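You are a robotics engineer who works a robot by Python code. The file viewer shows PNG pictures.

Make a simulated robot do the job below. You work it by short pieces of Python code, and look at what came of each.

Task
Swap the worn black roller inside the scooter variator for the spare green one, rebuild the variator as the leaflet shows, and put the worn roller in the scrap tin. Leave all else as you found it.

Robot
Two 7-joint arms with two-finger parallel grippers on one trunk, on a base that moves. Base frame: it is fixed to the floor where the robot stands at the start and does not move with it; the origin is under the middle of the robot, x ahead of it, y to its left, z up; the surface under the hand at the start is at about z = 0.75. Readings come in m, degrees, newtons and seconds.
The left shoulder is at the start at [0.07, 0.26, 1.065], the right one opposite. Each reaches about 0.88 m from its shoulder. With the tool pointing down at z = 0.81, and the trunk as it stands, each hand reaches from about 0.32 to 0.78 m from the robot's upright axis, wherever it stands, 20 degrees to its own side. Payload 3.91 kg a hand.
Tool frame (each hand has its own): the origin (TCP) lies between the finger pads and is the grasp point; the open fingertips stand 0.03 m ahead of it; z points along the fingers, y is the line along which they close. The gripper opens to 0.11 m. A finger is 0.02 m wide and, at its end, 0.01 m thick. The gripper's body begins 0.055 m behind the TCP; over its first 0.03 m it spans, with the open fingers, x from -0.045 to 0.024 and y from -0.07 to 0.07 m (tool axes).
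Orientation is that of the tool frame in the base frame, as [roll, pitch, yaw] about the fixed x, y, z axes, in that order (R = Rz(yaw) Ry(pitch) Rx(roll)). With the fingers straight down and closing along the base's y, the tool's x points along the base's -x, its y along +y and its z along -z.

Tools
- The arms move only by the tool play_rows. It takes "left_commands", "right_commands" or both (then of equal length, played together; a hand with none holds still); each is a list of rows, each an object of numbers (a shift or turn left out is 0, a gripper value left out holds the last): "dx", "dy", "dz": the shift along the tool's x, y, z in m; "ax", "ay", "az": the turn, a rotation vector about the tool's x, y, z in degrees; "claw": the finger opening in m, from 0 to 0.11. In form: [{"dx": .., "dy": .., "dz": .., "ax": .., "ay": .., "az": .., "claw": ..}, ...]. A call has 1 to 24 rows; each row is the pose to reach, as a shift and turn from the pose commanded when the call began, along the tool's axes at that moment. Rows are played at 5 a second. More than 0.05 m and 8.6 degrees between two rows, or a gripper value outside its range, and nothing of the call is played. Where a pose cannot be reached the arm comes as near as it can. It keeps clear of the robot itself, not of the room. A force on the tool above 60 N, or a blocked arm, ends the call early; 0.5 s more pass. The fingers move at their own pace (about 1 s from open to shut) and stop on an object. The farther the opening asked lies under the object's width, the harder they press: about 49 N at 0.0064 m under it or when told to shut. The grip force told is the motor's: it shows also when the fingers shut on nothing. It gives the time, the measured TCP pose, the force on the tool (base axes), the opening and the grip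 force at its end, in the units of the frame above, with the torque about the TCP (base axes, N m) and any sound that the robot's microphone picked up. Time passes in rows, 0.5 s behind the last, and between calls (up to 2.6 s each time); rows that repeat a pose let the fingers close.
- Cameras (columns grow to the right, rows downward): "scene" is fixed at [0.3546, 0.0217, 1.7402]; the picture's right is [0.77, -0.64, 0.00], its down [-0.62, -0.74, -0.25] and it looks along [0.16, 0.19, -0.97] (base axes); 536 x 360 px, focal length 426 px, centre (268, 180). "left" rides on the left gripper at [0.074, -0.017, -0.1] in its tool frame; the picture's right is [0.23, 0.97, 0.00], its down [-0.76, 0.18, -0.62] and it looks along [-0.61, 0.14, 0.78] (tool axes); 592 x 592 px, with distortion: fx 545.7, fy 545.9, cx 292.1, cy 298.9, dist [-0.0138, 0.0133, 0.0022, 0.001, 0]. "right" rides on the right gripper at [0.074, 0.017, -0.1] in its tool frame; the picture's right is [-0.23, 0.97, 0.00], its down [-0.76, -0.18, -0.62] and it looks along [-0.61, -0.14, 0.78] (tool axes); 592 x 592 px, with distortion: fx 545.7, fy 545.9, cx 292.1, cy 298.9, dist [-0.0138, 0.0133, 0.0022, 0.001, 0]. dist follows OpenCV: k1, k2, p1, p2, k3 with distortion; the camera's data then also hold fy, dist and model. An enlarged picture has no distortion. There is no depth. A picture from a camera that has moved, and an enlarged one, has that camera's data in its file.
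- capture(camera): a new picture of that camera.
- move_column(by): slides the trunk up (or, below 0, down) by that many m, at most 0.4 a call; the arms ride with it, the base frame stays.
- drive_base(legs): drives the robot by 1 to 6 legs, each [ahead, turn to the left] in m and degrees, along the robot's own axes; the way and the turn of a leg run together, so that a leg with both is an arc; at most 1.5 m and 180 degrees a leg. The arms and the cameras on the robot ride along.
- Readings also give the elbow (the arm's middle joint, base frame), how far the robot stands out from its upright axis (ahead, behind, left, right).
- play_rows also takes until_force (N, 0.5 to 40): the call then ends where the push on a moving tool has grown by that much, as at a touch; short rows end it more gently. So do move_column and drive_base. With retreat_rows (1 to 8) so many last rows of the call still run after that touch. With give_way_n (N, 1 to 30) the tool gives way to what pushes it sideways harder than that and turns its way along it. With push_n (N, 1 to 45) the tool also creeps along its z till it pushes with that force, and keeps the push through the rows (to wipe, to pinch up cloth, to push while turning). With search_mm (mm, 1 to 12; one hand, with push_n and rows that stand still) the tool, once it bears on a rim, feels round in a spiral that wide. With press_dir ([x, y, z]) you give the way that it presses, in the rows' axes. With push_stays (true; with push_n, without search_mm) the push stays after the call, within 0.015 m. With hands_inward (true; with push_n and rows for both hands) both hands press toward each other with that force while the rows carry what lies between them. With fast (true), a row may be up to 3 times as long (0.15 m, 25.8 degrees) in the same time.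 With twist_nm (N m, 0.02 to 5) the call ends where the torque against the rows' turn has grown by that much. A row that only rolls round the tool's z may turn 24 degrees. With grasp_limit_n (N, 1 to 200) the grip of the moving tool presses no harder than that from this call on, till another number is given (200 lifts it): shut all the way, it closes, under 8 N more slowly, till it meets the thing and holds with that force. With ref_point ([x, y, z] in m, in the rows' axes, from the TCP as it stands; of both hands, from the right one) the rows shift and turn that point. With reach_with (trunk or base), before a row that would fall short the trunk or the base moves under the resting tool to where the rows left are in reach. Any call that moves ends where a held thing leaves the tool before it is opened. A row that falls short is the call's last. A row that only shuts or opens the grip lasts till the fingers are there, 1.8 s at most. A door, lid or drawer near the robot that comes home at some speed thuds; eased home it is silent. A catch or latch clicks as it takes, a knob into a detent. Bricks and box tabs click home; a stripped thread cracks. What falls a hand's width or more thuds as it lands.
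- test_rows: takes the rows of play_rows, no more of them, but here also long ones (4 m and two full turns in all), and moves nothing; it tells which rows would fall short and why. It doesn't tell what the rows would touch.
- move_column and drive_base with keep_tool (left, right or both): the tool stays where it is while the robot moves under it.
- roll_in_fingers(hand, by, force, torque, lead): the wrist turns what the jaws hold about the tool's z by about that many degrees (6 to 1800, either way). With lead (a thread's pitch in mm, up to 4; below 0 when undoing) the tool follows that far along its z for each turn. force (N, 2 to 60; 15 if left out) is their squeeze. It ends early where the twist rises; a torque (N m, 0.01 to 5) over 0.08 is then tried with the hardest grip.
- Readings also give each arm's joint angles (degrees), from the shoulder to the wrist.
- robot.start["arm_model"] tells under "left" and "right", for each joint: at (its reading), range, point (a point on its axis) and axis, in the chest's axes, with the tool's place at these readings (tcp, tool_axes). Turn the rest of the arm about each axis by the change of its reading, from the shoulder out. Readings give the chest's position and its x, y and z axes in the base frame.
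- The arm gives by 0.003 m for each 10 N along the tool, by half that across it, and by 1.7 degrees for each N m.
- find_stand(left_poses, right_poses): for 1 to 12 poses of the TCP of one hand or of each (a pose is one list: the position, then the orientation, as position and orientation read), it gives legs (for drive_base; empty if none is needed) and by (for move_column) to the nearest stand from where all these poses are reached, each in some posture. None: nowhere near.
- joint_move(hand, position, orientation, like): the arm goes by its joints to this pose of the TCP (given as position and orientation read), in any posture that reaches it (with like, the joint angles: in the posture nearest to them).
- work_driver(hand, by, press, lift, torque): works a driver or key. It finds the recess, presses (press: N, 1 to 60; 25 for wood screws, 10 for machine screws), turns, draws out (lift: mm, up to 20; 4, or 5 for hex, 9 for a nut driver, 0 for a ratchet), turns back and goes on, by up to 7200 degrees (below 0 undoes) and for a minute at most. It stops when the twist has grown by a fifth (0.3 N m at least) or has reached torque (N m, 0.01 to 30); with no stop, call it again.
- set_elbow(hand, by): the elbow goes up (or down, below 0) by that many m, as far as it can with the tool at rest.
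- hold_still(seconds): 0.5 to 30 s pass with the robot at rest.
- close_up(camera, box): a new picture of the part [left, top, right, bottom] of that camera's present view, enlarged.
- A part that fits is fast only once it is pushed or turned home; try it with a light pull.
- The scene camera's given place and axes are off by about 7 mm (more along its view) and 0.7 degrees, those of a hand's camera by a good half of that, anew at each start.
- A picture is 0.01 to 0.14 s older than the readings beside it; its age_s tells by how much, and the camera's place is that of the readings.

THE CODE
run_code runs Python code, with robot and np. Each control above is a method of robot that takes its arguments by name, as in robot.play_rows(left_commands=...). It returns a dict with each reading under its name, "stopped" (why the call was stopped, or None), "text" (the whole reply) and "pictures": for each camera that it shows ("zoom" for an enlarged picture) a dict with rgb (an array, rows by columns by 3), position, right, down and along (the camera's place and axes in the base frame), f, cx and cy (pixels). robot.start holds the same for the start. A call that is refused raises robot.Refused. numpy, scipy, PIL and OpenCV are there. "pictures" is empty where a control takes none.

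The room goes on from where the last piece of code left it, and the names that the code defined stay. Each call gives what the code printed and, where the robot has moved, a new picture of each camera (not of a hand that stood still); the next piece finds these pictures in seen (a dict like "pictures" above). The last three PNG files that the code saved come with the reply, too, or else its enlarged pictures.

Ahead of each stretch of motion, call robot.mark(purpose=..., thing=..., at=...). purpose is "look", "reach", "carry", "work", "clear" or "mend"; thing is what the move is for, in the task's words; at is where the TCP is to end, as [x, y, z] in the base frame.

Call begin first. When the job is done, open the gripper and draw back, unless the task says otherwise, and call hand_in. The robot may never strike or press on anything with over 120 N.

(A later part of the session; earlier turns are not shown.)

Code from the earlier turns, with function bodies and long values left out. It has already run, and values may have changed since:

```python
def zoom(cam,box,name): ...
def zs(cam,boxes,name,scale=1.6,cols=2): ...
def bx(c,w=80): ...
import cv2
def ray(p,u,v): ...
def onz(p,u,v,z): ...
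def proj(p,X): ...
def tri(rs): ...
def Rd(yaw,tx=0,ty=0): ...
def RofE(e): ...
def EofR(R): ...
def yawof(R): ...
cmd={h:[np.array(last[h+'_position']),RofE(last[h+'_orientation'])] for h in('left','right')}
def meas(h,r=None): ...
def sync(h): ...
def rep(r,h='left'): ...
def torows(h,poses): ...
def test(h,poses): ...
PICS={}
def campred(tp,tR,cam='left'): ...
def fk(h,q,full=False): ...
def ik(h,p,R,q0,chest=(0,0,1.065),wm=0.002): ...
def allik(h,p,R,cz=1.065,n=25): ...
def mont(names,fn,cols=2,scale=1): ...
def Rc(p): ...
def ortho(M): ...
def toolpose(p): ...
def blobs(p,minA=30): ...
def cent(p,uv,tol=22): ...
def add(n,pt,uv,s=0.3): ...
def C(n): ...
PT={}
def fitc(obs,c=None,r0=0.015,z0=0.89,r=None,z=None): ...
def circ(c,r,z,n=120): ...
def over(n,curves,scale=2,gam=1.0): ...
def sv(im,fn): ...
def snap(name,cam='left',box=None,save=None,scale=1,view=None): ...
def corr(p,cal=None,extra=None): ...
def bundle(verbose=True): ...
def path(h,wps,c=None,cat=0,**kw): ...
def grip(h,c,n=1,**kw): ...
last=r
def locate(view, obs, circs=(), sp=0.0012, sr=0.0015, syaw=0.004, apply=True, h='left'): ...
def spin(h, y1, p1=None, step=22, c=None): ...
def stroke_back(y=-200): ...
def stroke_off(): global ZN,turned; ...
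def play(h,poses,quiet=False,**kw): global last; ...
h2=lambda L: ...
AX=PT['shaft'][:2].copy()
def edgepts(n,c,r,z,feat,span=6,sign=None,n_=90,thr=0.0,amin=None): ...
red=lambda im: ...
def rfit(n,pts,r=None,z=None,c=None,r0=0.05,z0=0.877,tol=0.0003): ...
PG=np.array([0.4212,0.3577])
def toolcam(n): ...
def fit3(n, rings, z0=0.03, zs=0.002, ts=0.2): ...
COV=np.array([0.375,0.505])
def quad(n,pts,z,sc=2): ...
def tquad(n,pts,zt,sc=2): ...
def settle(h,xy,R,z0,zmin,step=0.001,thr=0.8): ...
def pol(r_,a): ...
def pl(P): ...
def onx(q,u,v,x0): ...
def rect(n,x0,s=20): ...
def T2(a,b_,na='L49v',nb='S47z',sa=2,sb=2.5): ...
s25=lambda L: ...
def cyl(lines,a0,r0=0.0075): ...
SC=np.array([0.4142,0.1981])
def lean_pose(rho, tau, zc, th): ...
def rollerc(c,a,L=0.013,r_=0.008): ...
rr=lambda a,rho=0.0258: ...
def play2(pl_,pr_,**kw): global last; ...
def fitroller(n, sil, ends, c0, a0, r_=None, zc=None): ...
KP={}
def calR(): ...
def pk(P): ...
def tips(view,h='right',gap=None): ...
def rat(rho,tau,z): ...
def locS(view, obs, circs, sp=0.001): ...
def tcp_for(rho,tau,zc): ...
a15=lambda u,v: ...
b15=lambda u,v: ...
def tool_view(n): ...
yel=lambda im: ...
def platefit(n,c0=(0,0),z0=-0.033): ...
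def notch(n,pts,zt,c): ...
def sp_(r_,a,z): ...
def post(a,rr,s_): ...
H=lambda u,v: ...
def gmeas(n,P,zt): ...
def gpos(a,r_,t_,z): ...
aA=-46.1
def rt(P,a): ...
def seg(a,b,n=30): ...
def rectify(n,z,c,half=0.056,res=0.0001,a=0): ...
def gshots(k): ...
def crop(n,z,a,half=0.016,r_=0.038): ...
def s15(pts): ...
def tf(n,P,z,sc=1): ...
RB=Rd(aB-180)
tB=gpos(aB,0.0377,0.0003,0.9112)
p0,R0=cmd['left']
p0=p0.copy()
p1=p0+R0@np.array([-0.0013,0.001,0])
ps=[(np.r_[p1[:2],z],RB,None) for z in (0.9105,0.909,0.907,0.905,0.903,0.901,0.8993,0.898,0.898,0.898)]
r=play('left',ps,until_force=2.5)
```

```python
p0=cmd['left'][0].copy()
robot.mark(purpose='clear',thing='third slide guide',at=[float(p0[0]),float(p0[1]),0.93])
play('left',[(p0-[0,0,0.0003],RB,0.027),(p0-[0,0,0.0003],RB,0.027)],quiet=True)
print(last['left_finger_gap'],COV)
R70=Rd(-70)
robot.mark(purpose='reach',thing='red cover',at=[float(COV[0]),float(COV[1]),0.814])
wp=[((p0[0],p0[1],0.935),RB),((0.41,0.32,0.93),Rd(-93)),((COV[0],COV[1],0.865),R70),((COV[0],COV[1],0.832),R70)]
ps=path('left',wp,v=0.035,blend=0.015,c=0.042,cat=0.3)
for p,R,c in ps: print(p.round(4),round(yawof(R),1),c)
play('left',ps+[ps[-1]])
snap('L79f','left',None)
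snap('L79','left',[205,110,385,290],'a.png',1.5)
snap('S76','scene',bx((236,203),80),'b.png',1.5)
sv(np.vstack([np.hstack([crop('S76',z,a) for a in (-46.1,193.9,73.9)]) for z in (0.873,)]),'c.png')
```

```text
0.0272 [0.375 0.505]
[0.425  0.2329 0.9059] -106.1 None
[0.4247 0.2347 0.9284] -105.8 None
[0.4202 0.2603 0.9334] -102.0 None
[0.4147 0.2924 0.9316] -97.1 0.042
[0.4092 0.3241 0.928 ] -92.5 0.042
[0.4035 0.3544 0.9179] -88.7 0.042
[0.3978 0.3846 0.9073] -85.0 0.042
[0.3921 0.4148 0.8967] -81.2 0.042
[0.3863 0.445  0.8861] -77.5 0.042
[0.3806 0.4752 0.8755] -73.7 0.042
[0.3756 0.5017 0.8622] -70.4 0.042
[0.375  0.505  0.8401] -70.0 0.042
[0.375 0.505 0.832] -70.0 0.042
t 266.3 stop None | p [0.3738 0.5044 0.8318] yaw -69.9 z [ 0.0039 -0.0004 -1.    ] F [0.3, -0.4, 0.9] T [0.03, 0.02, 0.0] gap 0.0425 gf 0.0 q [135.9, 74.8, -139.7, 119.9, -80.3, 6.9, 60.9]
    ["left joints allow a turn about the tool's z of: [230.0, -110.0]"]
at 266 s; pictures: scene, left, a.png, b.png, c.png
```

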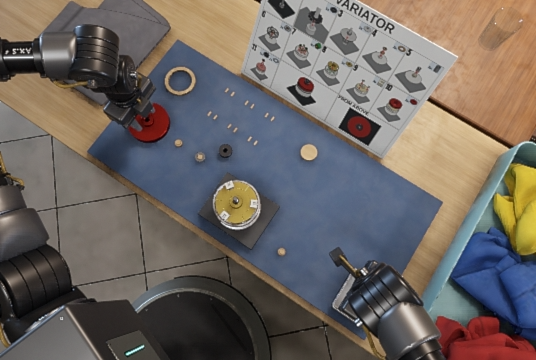

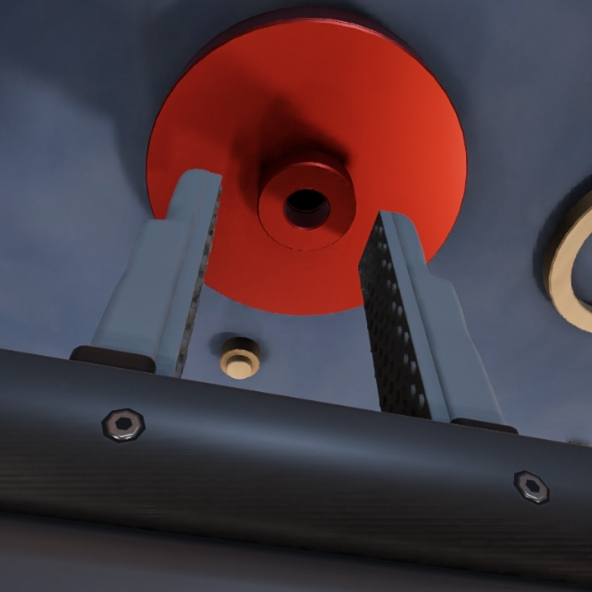

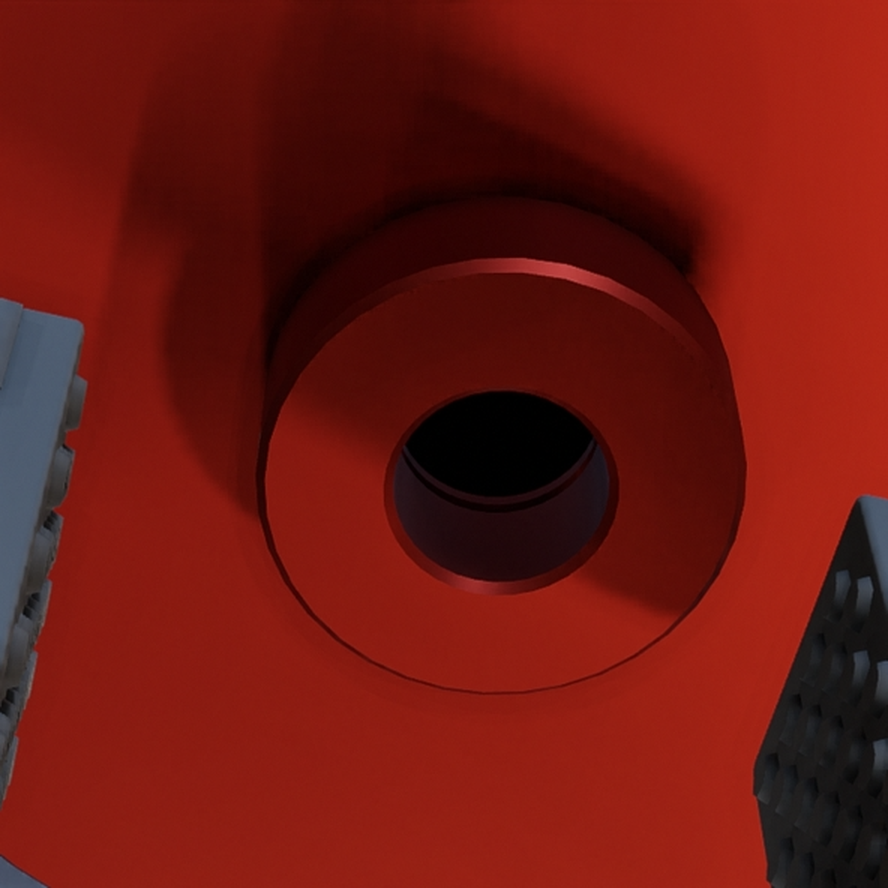

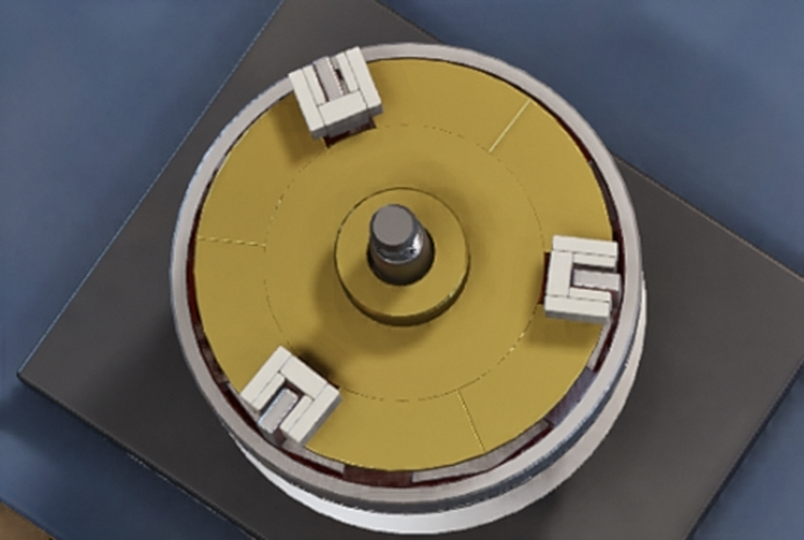

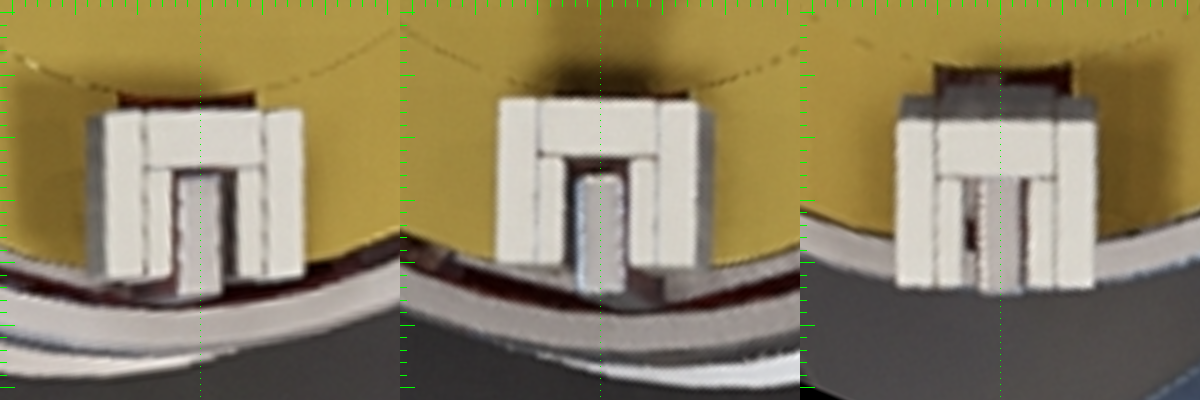

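```python
g1=cv2.cvtColor(PICS['S75']['rgb'],cv2.COLOR_RGB2GRAY); g2_=cv2.cvtColor(PICS['S76']['rgb'],cv2.COLOR_RGB2GRAY)
sv(cv2.resize(np.dstack([g1,g2_,g2_]),None,fx=2.2,fy=2.2,interpolation=cv2.INTER_CUBIC),'a.png')
m=tool_view('L79')
hub=s15([(265,480),(272,545),(310,615),(390,668),(500,691),(620,668),(700,595),(738,510),(715,385),(650,315),(570,280),(490,273),(400,292),(320,350),(280,410)])
print(fitc({m:hub},z=0.7909-0.832)); print(fitc({m:hub},r=0.014,z0=-0.04))
bore=s15([(385,490),(400,545),(450,585),(500,595),(570,575),(610,530),(619,485),(595,425),(550,395),(500,388),(440,405),(400,440)])
print(fitc({m:bore},z=0.7909-0.832))
m=tool_view('L79f'); pts=edgepts(m,(0,0.003),0.0503,0.7793-0.832,red,sign=-1,thr=0.02,span=14,n_=120); print(len(pts),rfit(m,pts,r=0.0503,z0=-0.05))
```

```text
(array([0.0007, 0.0041]), 0.0143, -0.0411, 'rms mm 0.12')
(array([-0.0011,  0.0035]), 0.014, -0.0377, 'rms mm 0.12')
(array([0.0007, 0.0041]), 0.0071, -0.0411, 'rms mm 0.04')
97 (array([0.0017, 0.0043]), 0.0503, -0.0543, 'rms mm 0.09', 86)
at 266 s; pictures: a.png
```

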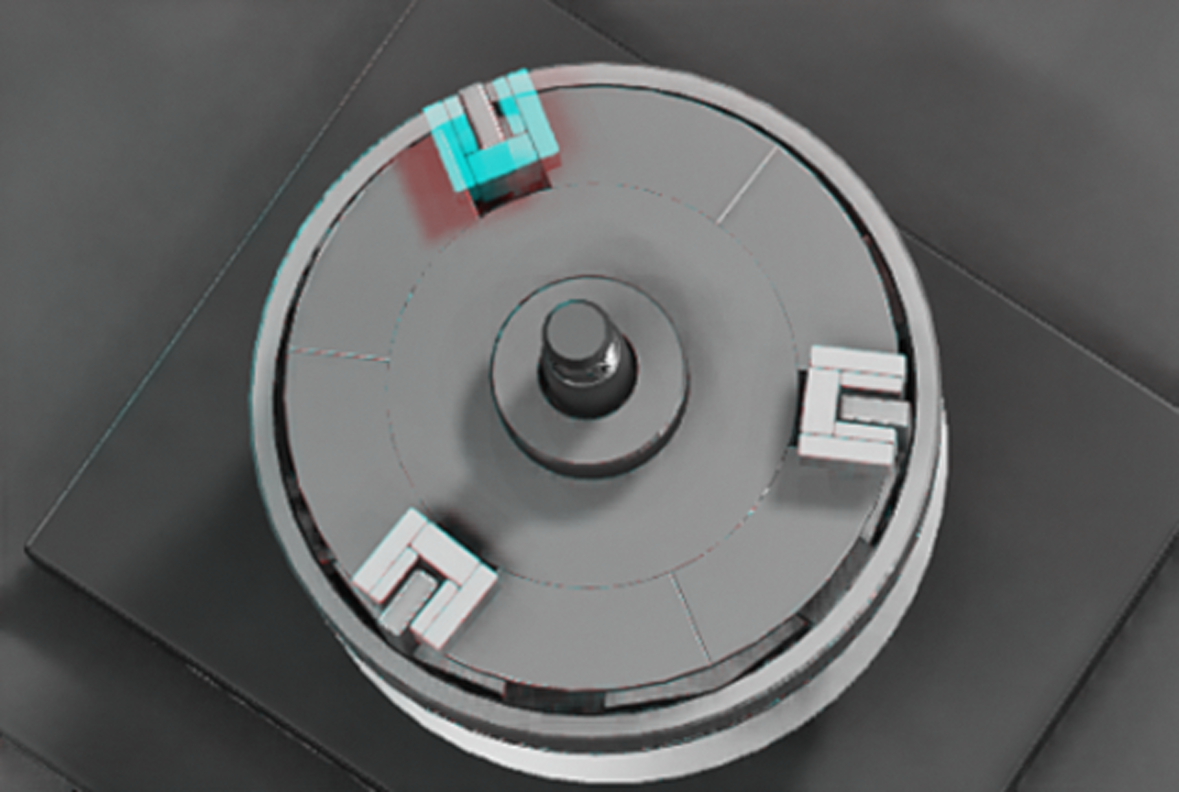

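```python
p_,R_=cmd['left']; p_=p_.copy(); t=p_+R_@np.array([-0.0014,0.0041,0.0186]); print(t)
ps=[(p_+(t-p_)*np.array([min(1,k*1.6),min(1,k*1.6),k]),R70,None) for k in (0.25,0.6,0.9,1)]+[(t,R70,0.024)]*3
r=play('left',ps); print(r.get('left_mean force'))
snap('L80f','left',None)
snap('L80','left',[205,130,385,310],'a.png',1.5)
```

```text
[0.3793 0.5051 0.8134]
t 268.6 stop None | p [0.3784 0.5053 0.8135] yaw -69.9 z [ 0.0022 -0.001  -1.    ] F [0.3, 0.1, 0.3] T [0.01, 0.0, 0.0] gap 0.0291 gf 38.4 q [129.1, 74.7, -136.5, 118.0, -77.9, 4.5, 59.9]
    ["left joints allow a turn about the tool's z of: [230.0, -110.0]"]
[0.3, 0.11, 0.29]
at 269 s; pictures: scene, left, a.png
```

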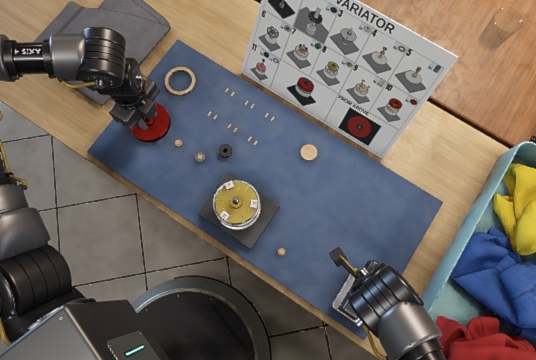

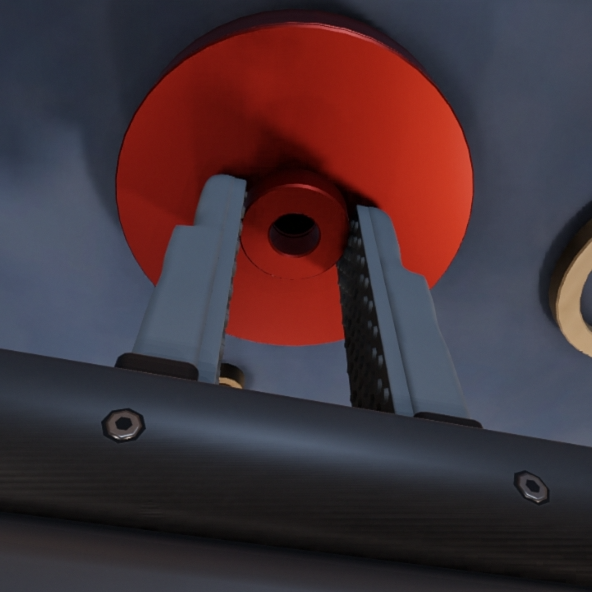

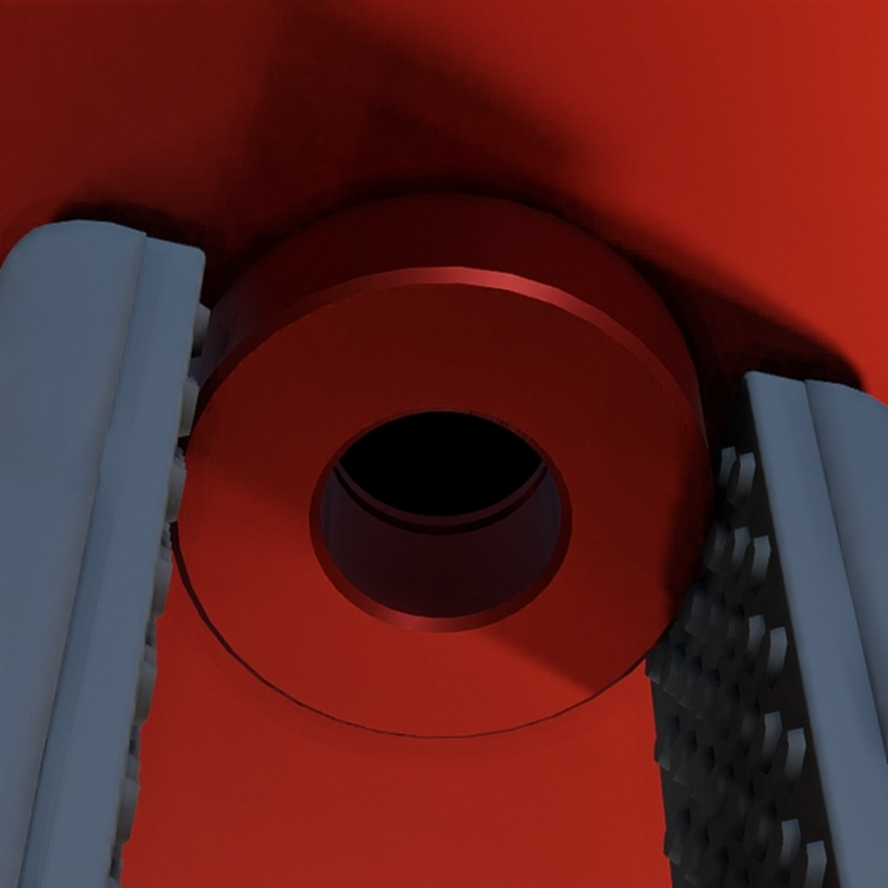

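```python
m=tool_view('L80f'); pts=edgepts(m,(0,0.0),0.0503,-0.0355,red,sign=-1,thr=0.02,span=14,n_=120); print(len(pts),rfit(m,pts,r=0.0503,z0=-0.035))
p0=cmd['left'][0].copy()
tV=np.array([AX[0]+0.0003,AX[1],0.945])
robot.mark(purpose='carry',thing='red cover onto the variator',at=[float(AX[0]),float(AX[1]),0.91])
wp=[(p0+[0,0,0.045],R70),((0.398,0.34,0.972),R70),((tV[0],tV[1],0.982),R70),(tV,R70)]
ps=path('left',wp,v=0.033,blend=0.015)
for p,R,c in ps: print(p.round(4), round(np.linalg.norm(p[:2]-AX),3))
play('left',ps+[ps[-1]])
snap('L81f','left',None,'b.png',2)
snap('L81','left',[205,130,385,310],'a.png',1.5)
snap('S77','scene',bx((236,203),110),'c.png',1.5)
```

```text
98 (array([-0.0001,  0.    ]), 0.0503, -0.0348, 'rms mm 0.10', 86)
[0.3793 0.5051 0.8216] 0.309
[0.3793 0.505  0.8462] 0.309
[0.3812 0.4881 0.8701] 0.292
[0.3843 0.4612 0.8886] 0.265
[0.3873 0.4342 0.9072] 0.238
[0.3904 0.4073 0.9257] 0.211
[0.3934 0.3804 0.9442] 0.184
[0.3965 0.3534 0.9628] 0.157
[0.3999 0.3237 0.9731] 0.127
[0.4038 0.2912 0.9754] 0.094
[0.4077 0.2587 0.9777] 0.061
[0.4115 0.2262 0.98  ] 0.028
[0.4147 0.1997 0.9757] 0.002
[0.4149 0.1979 0.9532] 0.0
[0.4149 0.1979 0.945 ] 0.0
t 272.1 stop None | p [0.4161 0.1979 0.9475] yaw -69.8 z [ 0.0033  0.0012 -1.    ] F [0.3, 0.7, -1.2] T [-0.01, -0.02, 0.01] gap 0.0291 gf 38.0 q [130.8, 29.3, -114.5, 128.5, -65.5, 25.4, 117.3]
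    ["left joints allow a turn about the tool's z of: [290.0, -50.0]"]
at 272 s; pictures: scene, left, b.png, a.png, c.png
```

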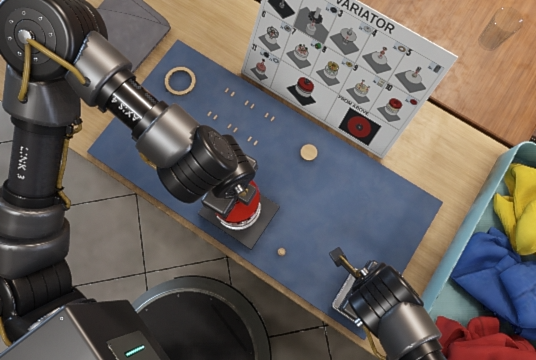

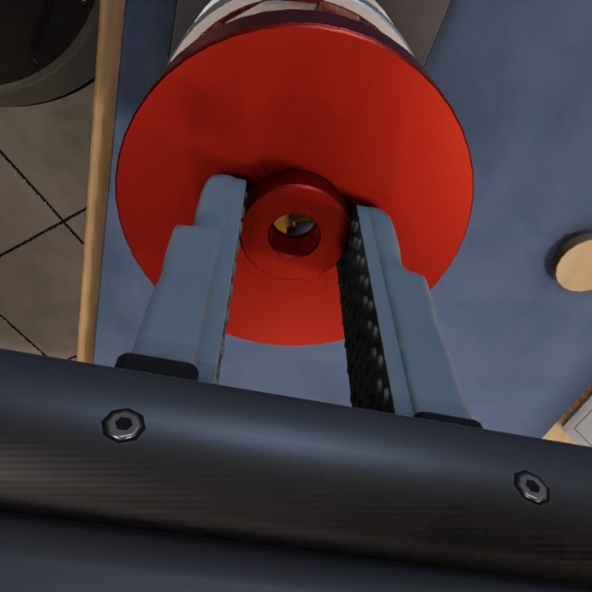

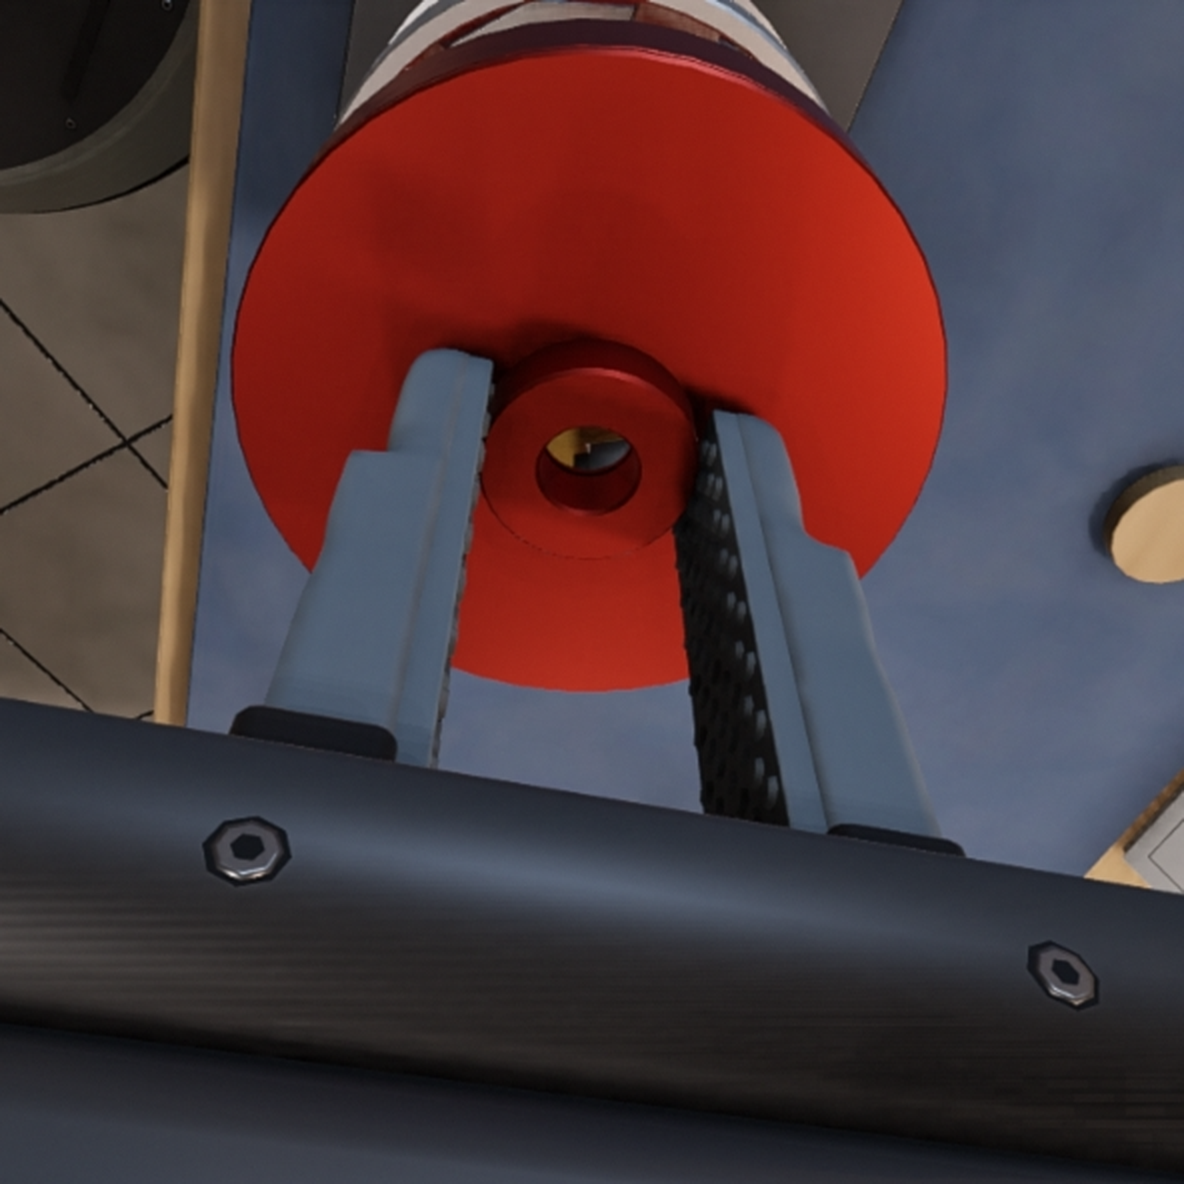

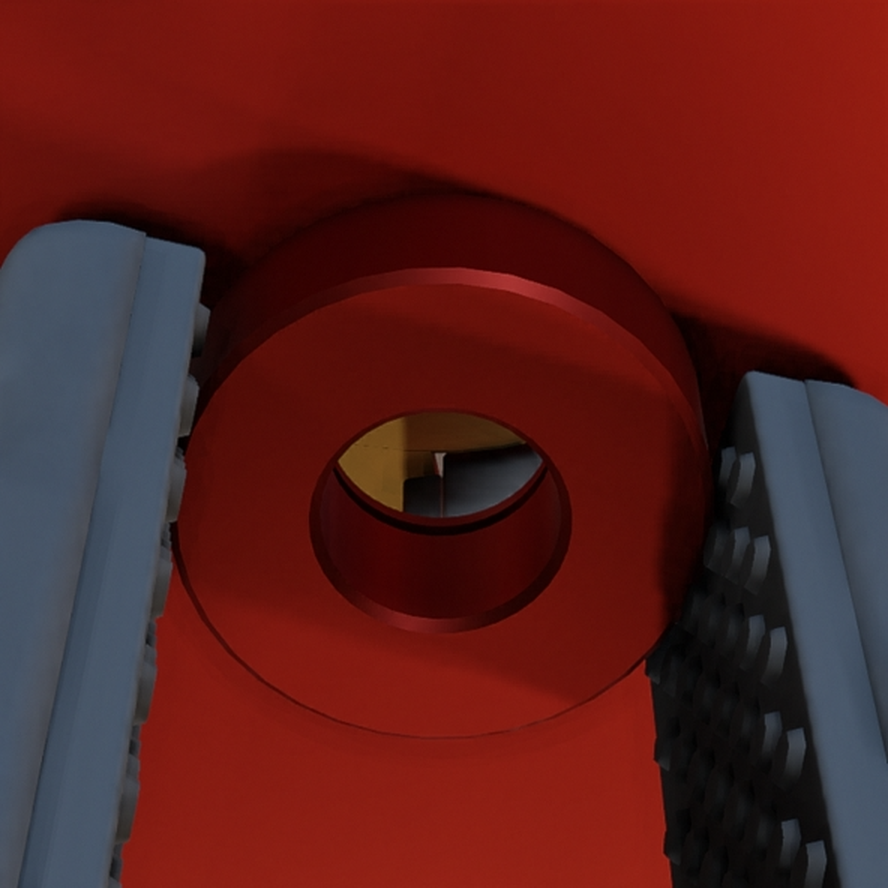

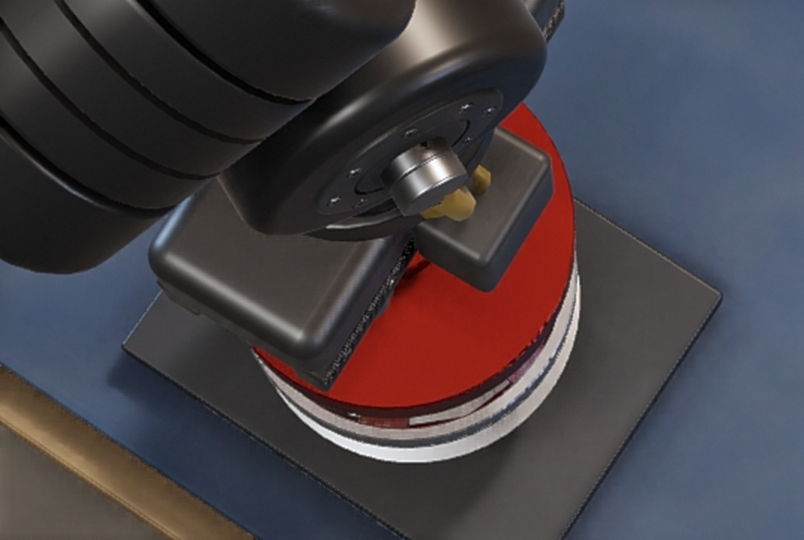

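```python
snap('L81d','left',[512,215,592,295]); snap('L81a','left',[160,0,280,120]); snap('L81b','left',[330,0,450,120])
cur=[circ(SC,0.0505,0.851),circ(SC,0.0465,0.851),circ(PT['disc'][:2],0.0225,0.7685)]
sv(np.hstack([over(n,cur,1) for n in ('L81a','L81b','L81d')]),'a.png')
for z in (0.9102,0.9127):
    pts=edgepts('S77',AX,0.0503,z,red,sign=-1,thr=0.02,span=10,n_=180); print(z,len(pts),rfit('S77',pts,r=0.0503,z=z))
sv(over('S77',[circ(AX,0.0503,0.9127),circ(AX,0.0503,0.9127-0.018)],2),'b.png')
q=C('L81')
for dz in (0,0.0025): print(rt(onz(q,432/1.5,452/1.5,0.864-dz),aA))
```

```text
0.9102 101 (array([0.415 , 0.1995]), 0.0503, 0.9102, 'rms mm 0.21', 76)
0.9127 101 (array([0.4148, 0.1991]), 0.0503, 0.9127, 'rms mm 0.27', 81)
[28.45 -5.25]
[29.85 -5.51]
at 272 s; pictures: a.png, b.png
```

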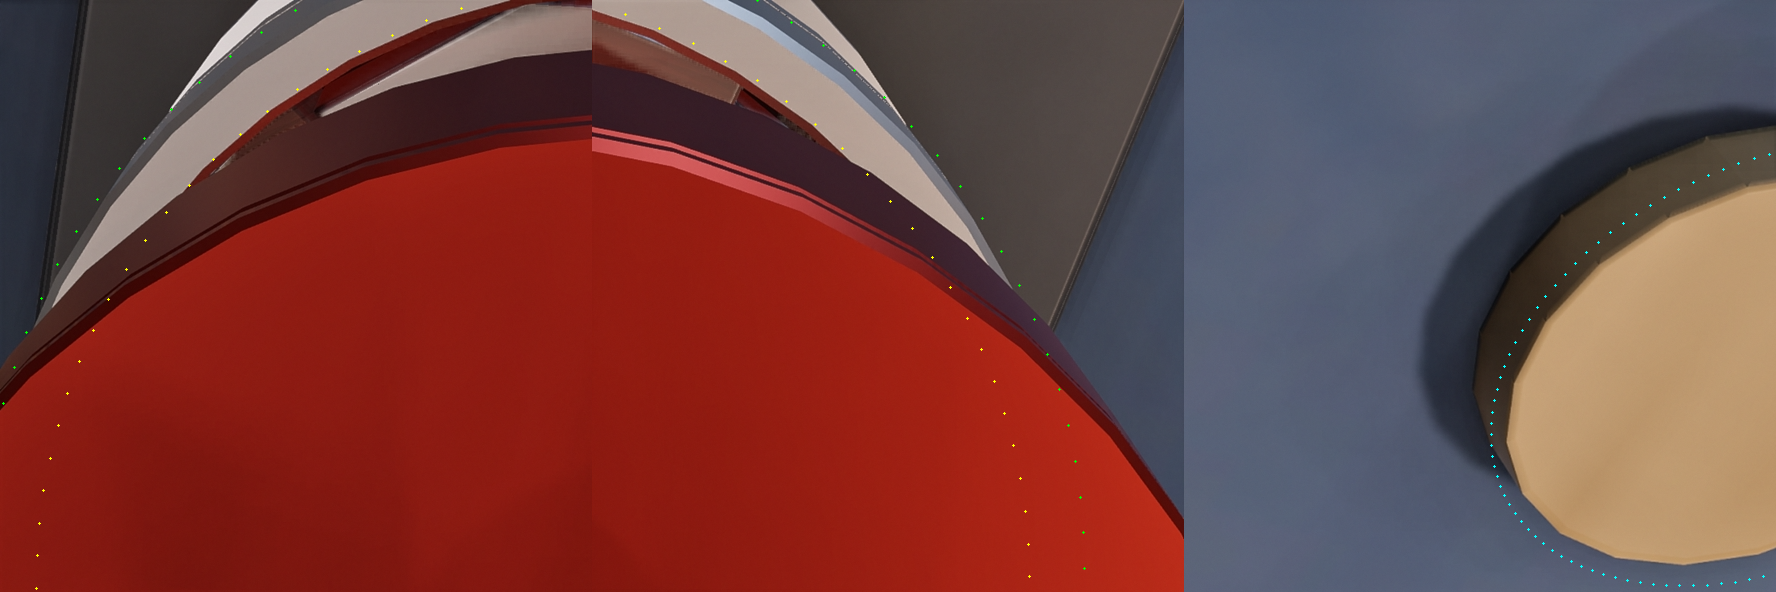

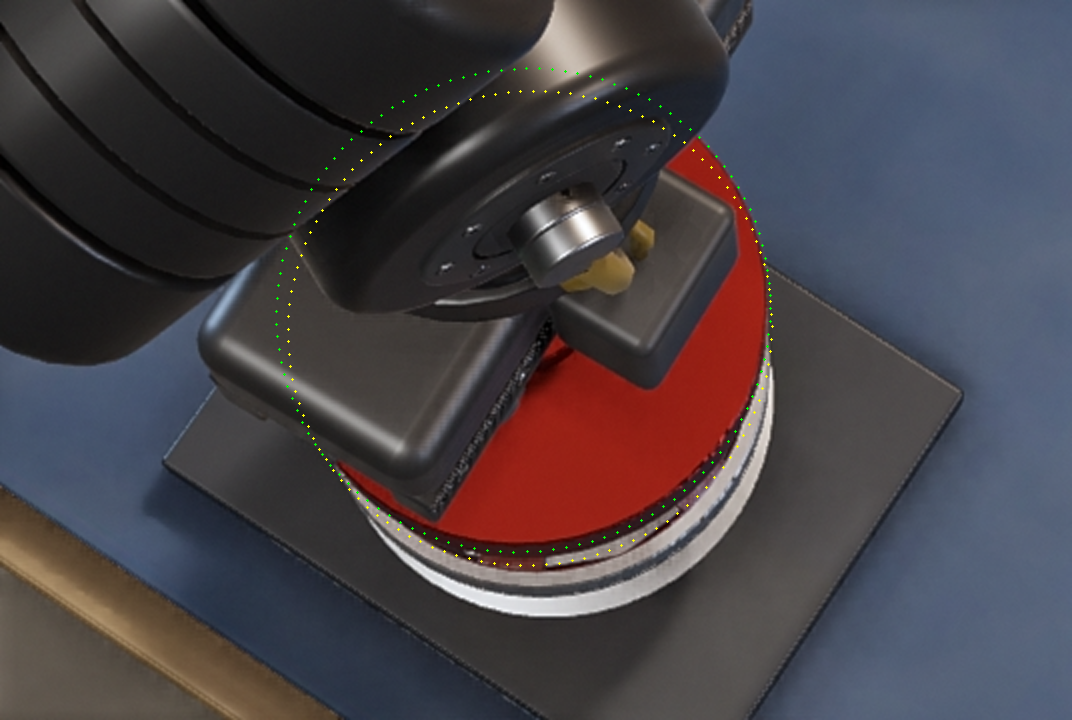

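```python
p0=cmd['left'][0].copy(); p1=p0+[-0.0003,-0.0002,0]
ps=[(np.r_[p1[:2],z],R70,None) for z in (0.942,0.938,0.934,0.930,0.9265,0.9245,0.9245,0.9245)]
r=play('left',ps,until_force=3); print(r.get('left_mean force'))
snap('L82f','left',None)
snap('L82','left',[245,180,345,280],'a.png',2)
```

```text
t 273.9 stop None | p [0.415  0.1969 0.9246] yaw -69.9 z [ 0.0049  0.0018 -1.    ] F [0.5, 0.0, 0.0] T [0.0, 0.0, 0.02] gap 0.0291 gf 38.2 q [127.9, 28.9, -115.2, 129.4, -64.9, 21.7, 118.1]
    ["left joints allow a turn about the tool's z of: [290.0, -50.0]"]
[-0.25, -0.03, -0.7]
at 274 s; pictures: scene, left, a.png
```

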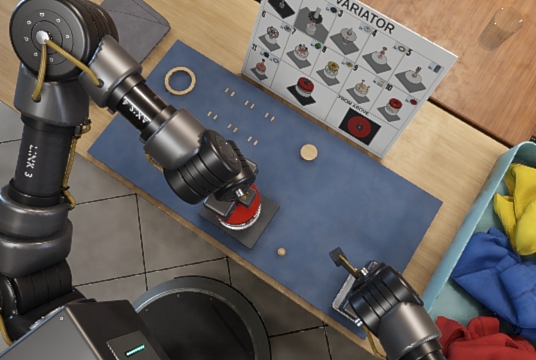

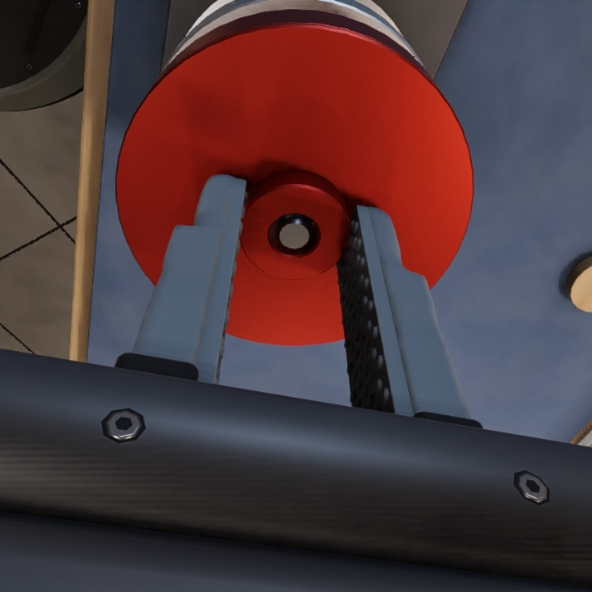

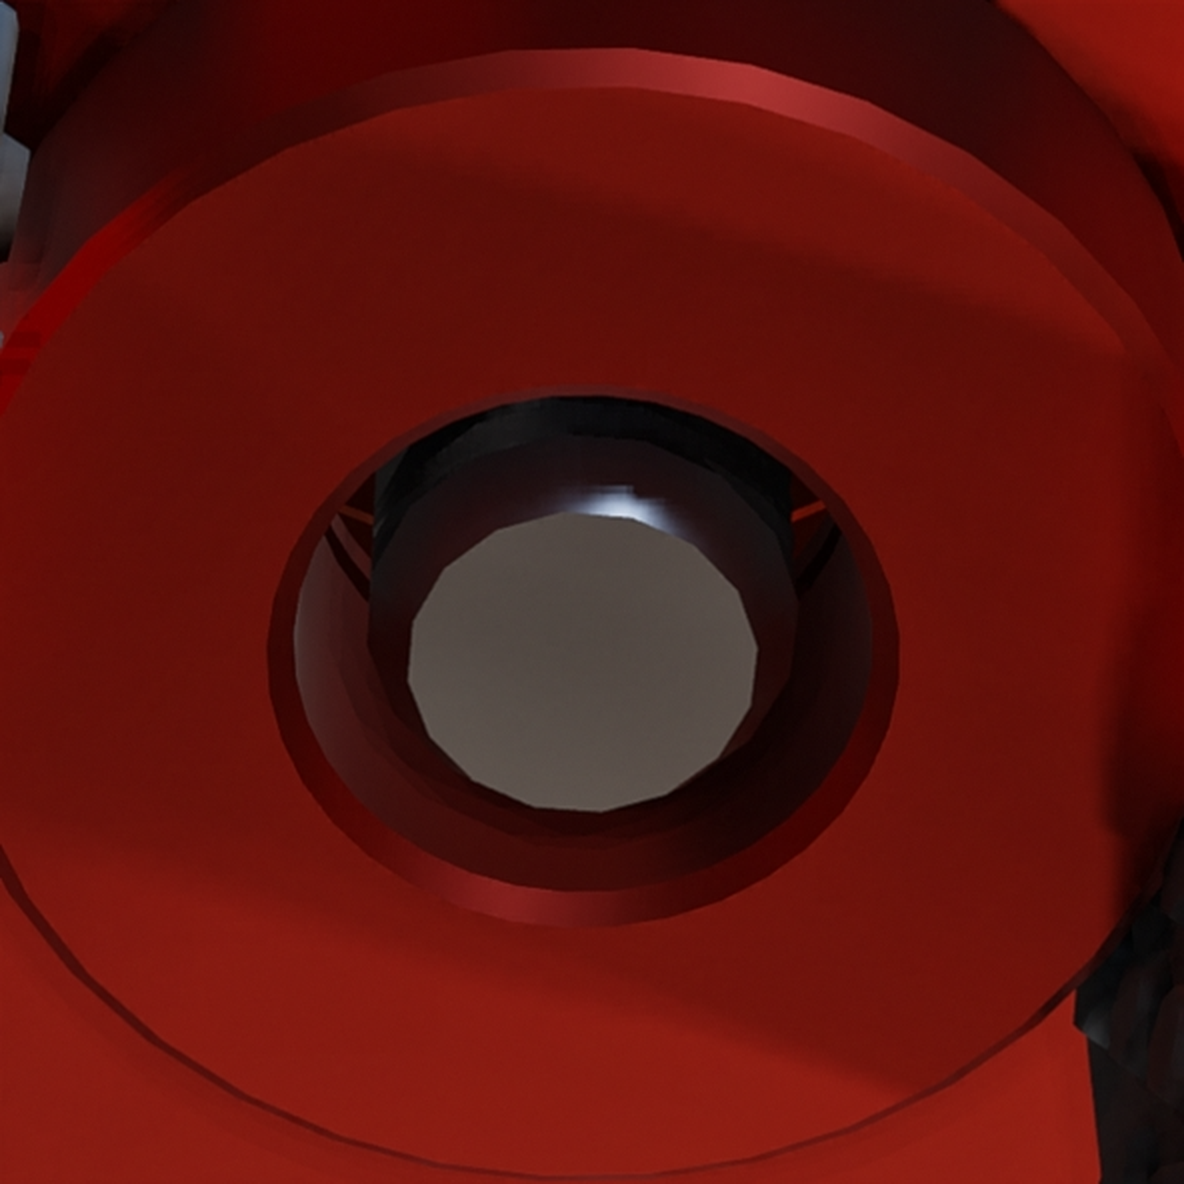

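```python
p1=cmd['left'][0].copy()
ps=[(np.r_[p1[:2],z],R70,None) for z in (0.9225,0.9195,0.9165,0.9135,0.9113,0.9098,0.9098,0.9098,0.9098)]
r=play('left',ps,until_force=4); print(r.get('left_mean force'))
snap('L83f','left',None)
snap('L83','left',[245,190,345,290],'a.png',1.5)
snap('L83t','left',[170,0,420,120],'b.png',1.5)
```

```text
t 275.9 stop None | p [0.415  0.197  0.9106] yaw -69.9 z [ 0.0049  0.0018 -1.    ] F [-1.1, 1.0, -1.1] T [0.0, 0.02, 0.0] gap 0.0291 gf 37.1 q [125.9, 28.7, -115.7, 129.8, -64.6, 19.2, 118.5]
    ["left joints allow a turn about the tool's z of: [290.0, -50.0]"]
[-0.04, -0.01, -0.91]
at 276 s; pictures: scene, left, a.png, b.png
```

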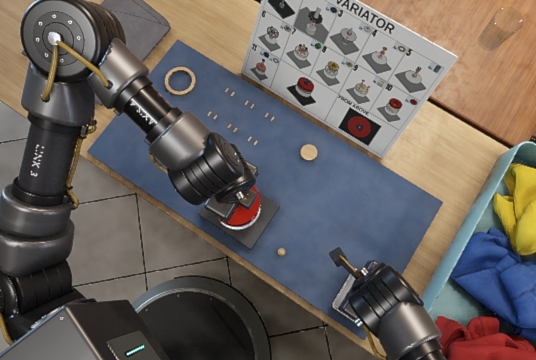

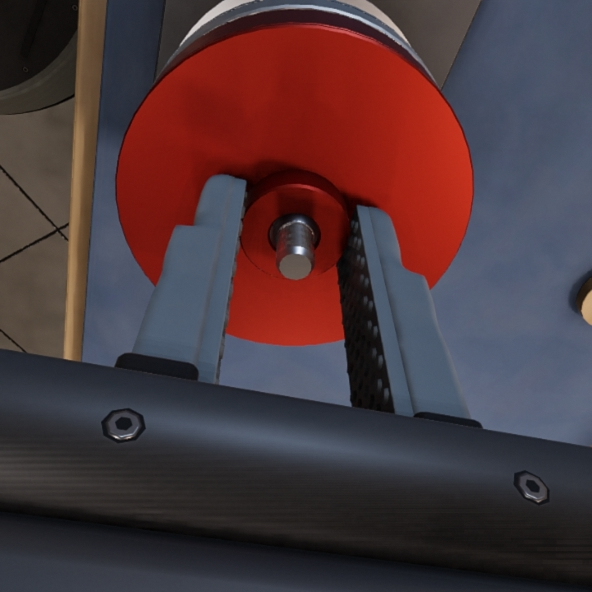

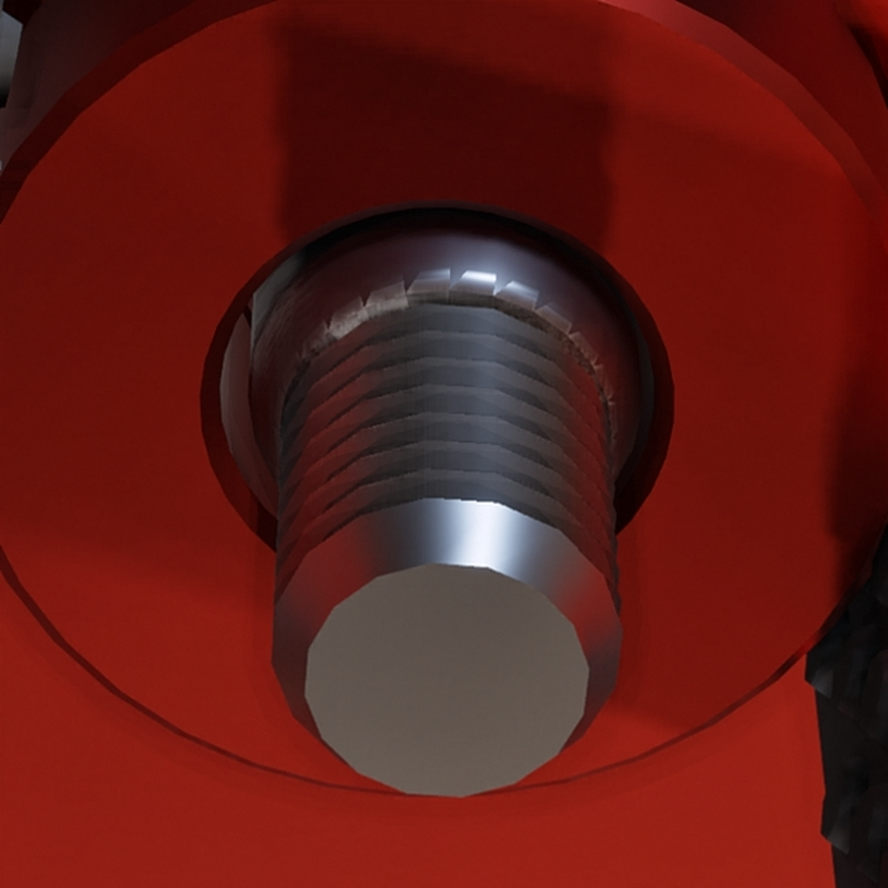

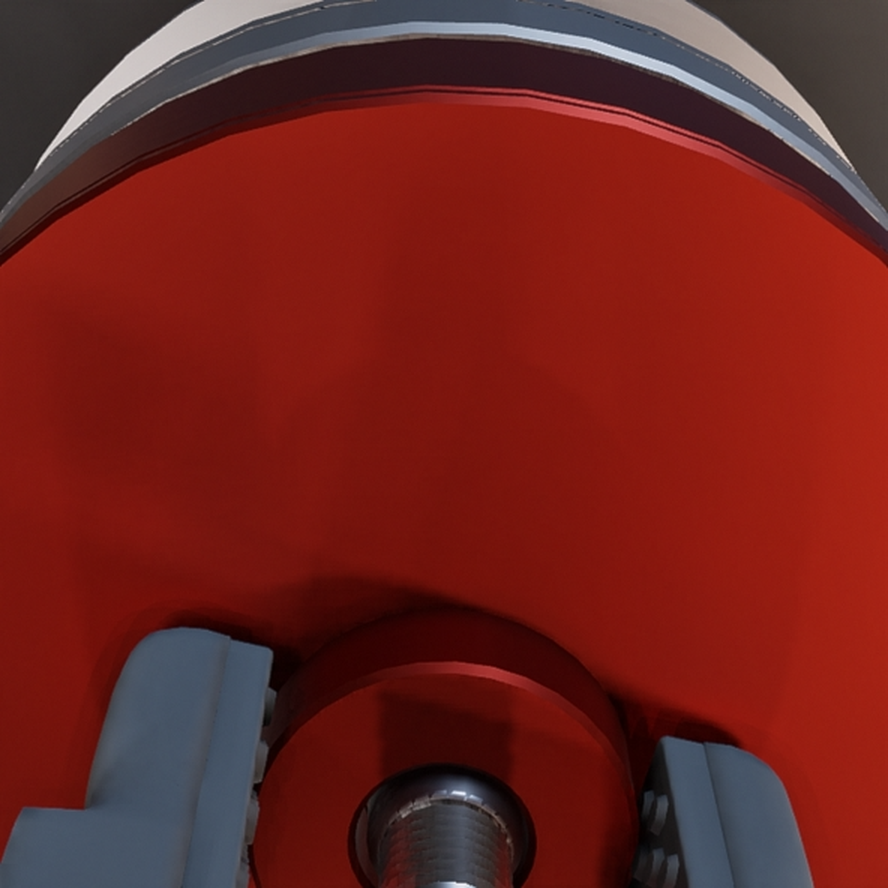

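```python
p0=cmd['left'][0].copy()
r=play('left',[(p0-[0,0,0.001],R70,None)]*3,quiet=True); print(r.get('left_mean force'))
p0=cmd['left'][0].copy()
robot.mark(purpose='clear',thing='red cover',at=[float(p0[0]),float(p0[1]),0.95])
play('left',[(p0,R70,0.038),(p0,R70,0.038)],quiet=True); print(last['left_finger_gap'])
robot.mark(purpose='reach',thing='washer',at=[float(PG[0]),float(PG[1]),0.801])
wp=[((p0[0],p0[1],0.95),R70),((0.418,0.29,0.935),R70),((PG[0]+0.0005,PG[1],0.86),R70),((PG[0]+0.0005,PG[1],0.818),R70)]
ps=path('left',wp,v=0.035,blend=0.015)
for p,R,c in ps: print(p.round(4), round(np.linalg.norm(p[:2]-AX),3))
play('left',ps+[ps[-1]])
snap('L84f','left',None)
snap('L84','left',[205,110,385,290],'a.png',1.5)
snap('S78','scene',bx((236,203),80),'b.png',1.5)
```

```text
[0.56, -0.42, -0.63]
0.0379
[0.4146 0.1977 0.9176] 0.0
[0.4146 0.199  0.9423] 0.001
[0.4156 0.2259 0.9454] 0.028
[0.4169 0.2602 0.9398] 0.062
[0.4182 0.2925 0.9305] 0.095
[0.4194 0.3163 0.9059] 0.119
[0.4207 0.3395 0.8802] 0.142
[0.4217 0.3571 0.8523] 0.159
[0.4217 0.3577 0.8266] 0.16
[0.4217 0.3577 0.818 ] 0.16
t 279.8 stop None | p [0.4225 0.3559 0.8176] yaw -70.0 z [ 0.0028 -0.0027 -1.    ] F [-0.8, 0.2, 0.2] T [0.02, 0.01, 0.01] gap 0.0379 gf 0.0 q [118.1, 51.7, -127.8, 125.6, -68.0, 5.2, 89.4]
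    ["left joints allow a turn about the tool's z of: [260.0, -80.0]"]
at 280 s; pictures: scene, left, a.png, b.png
```

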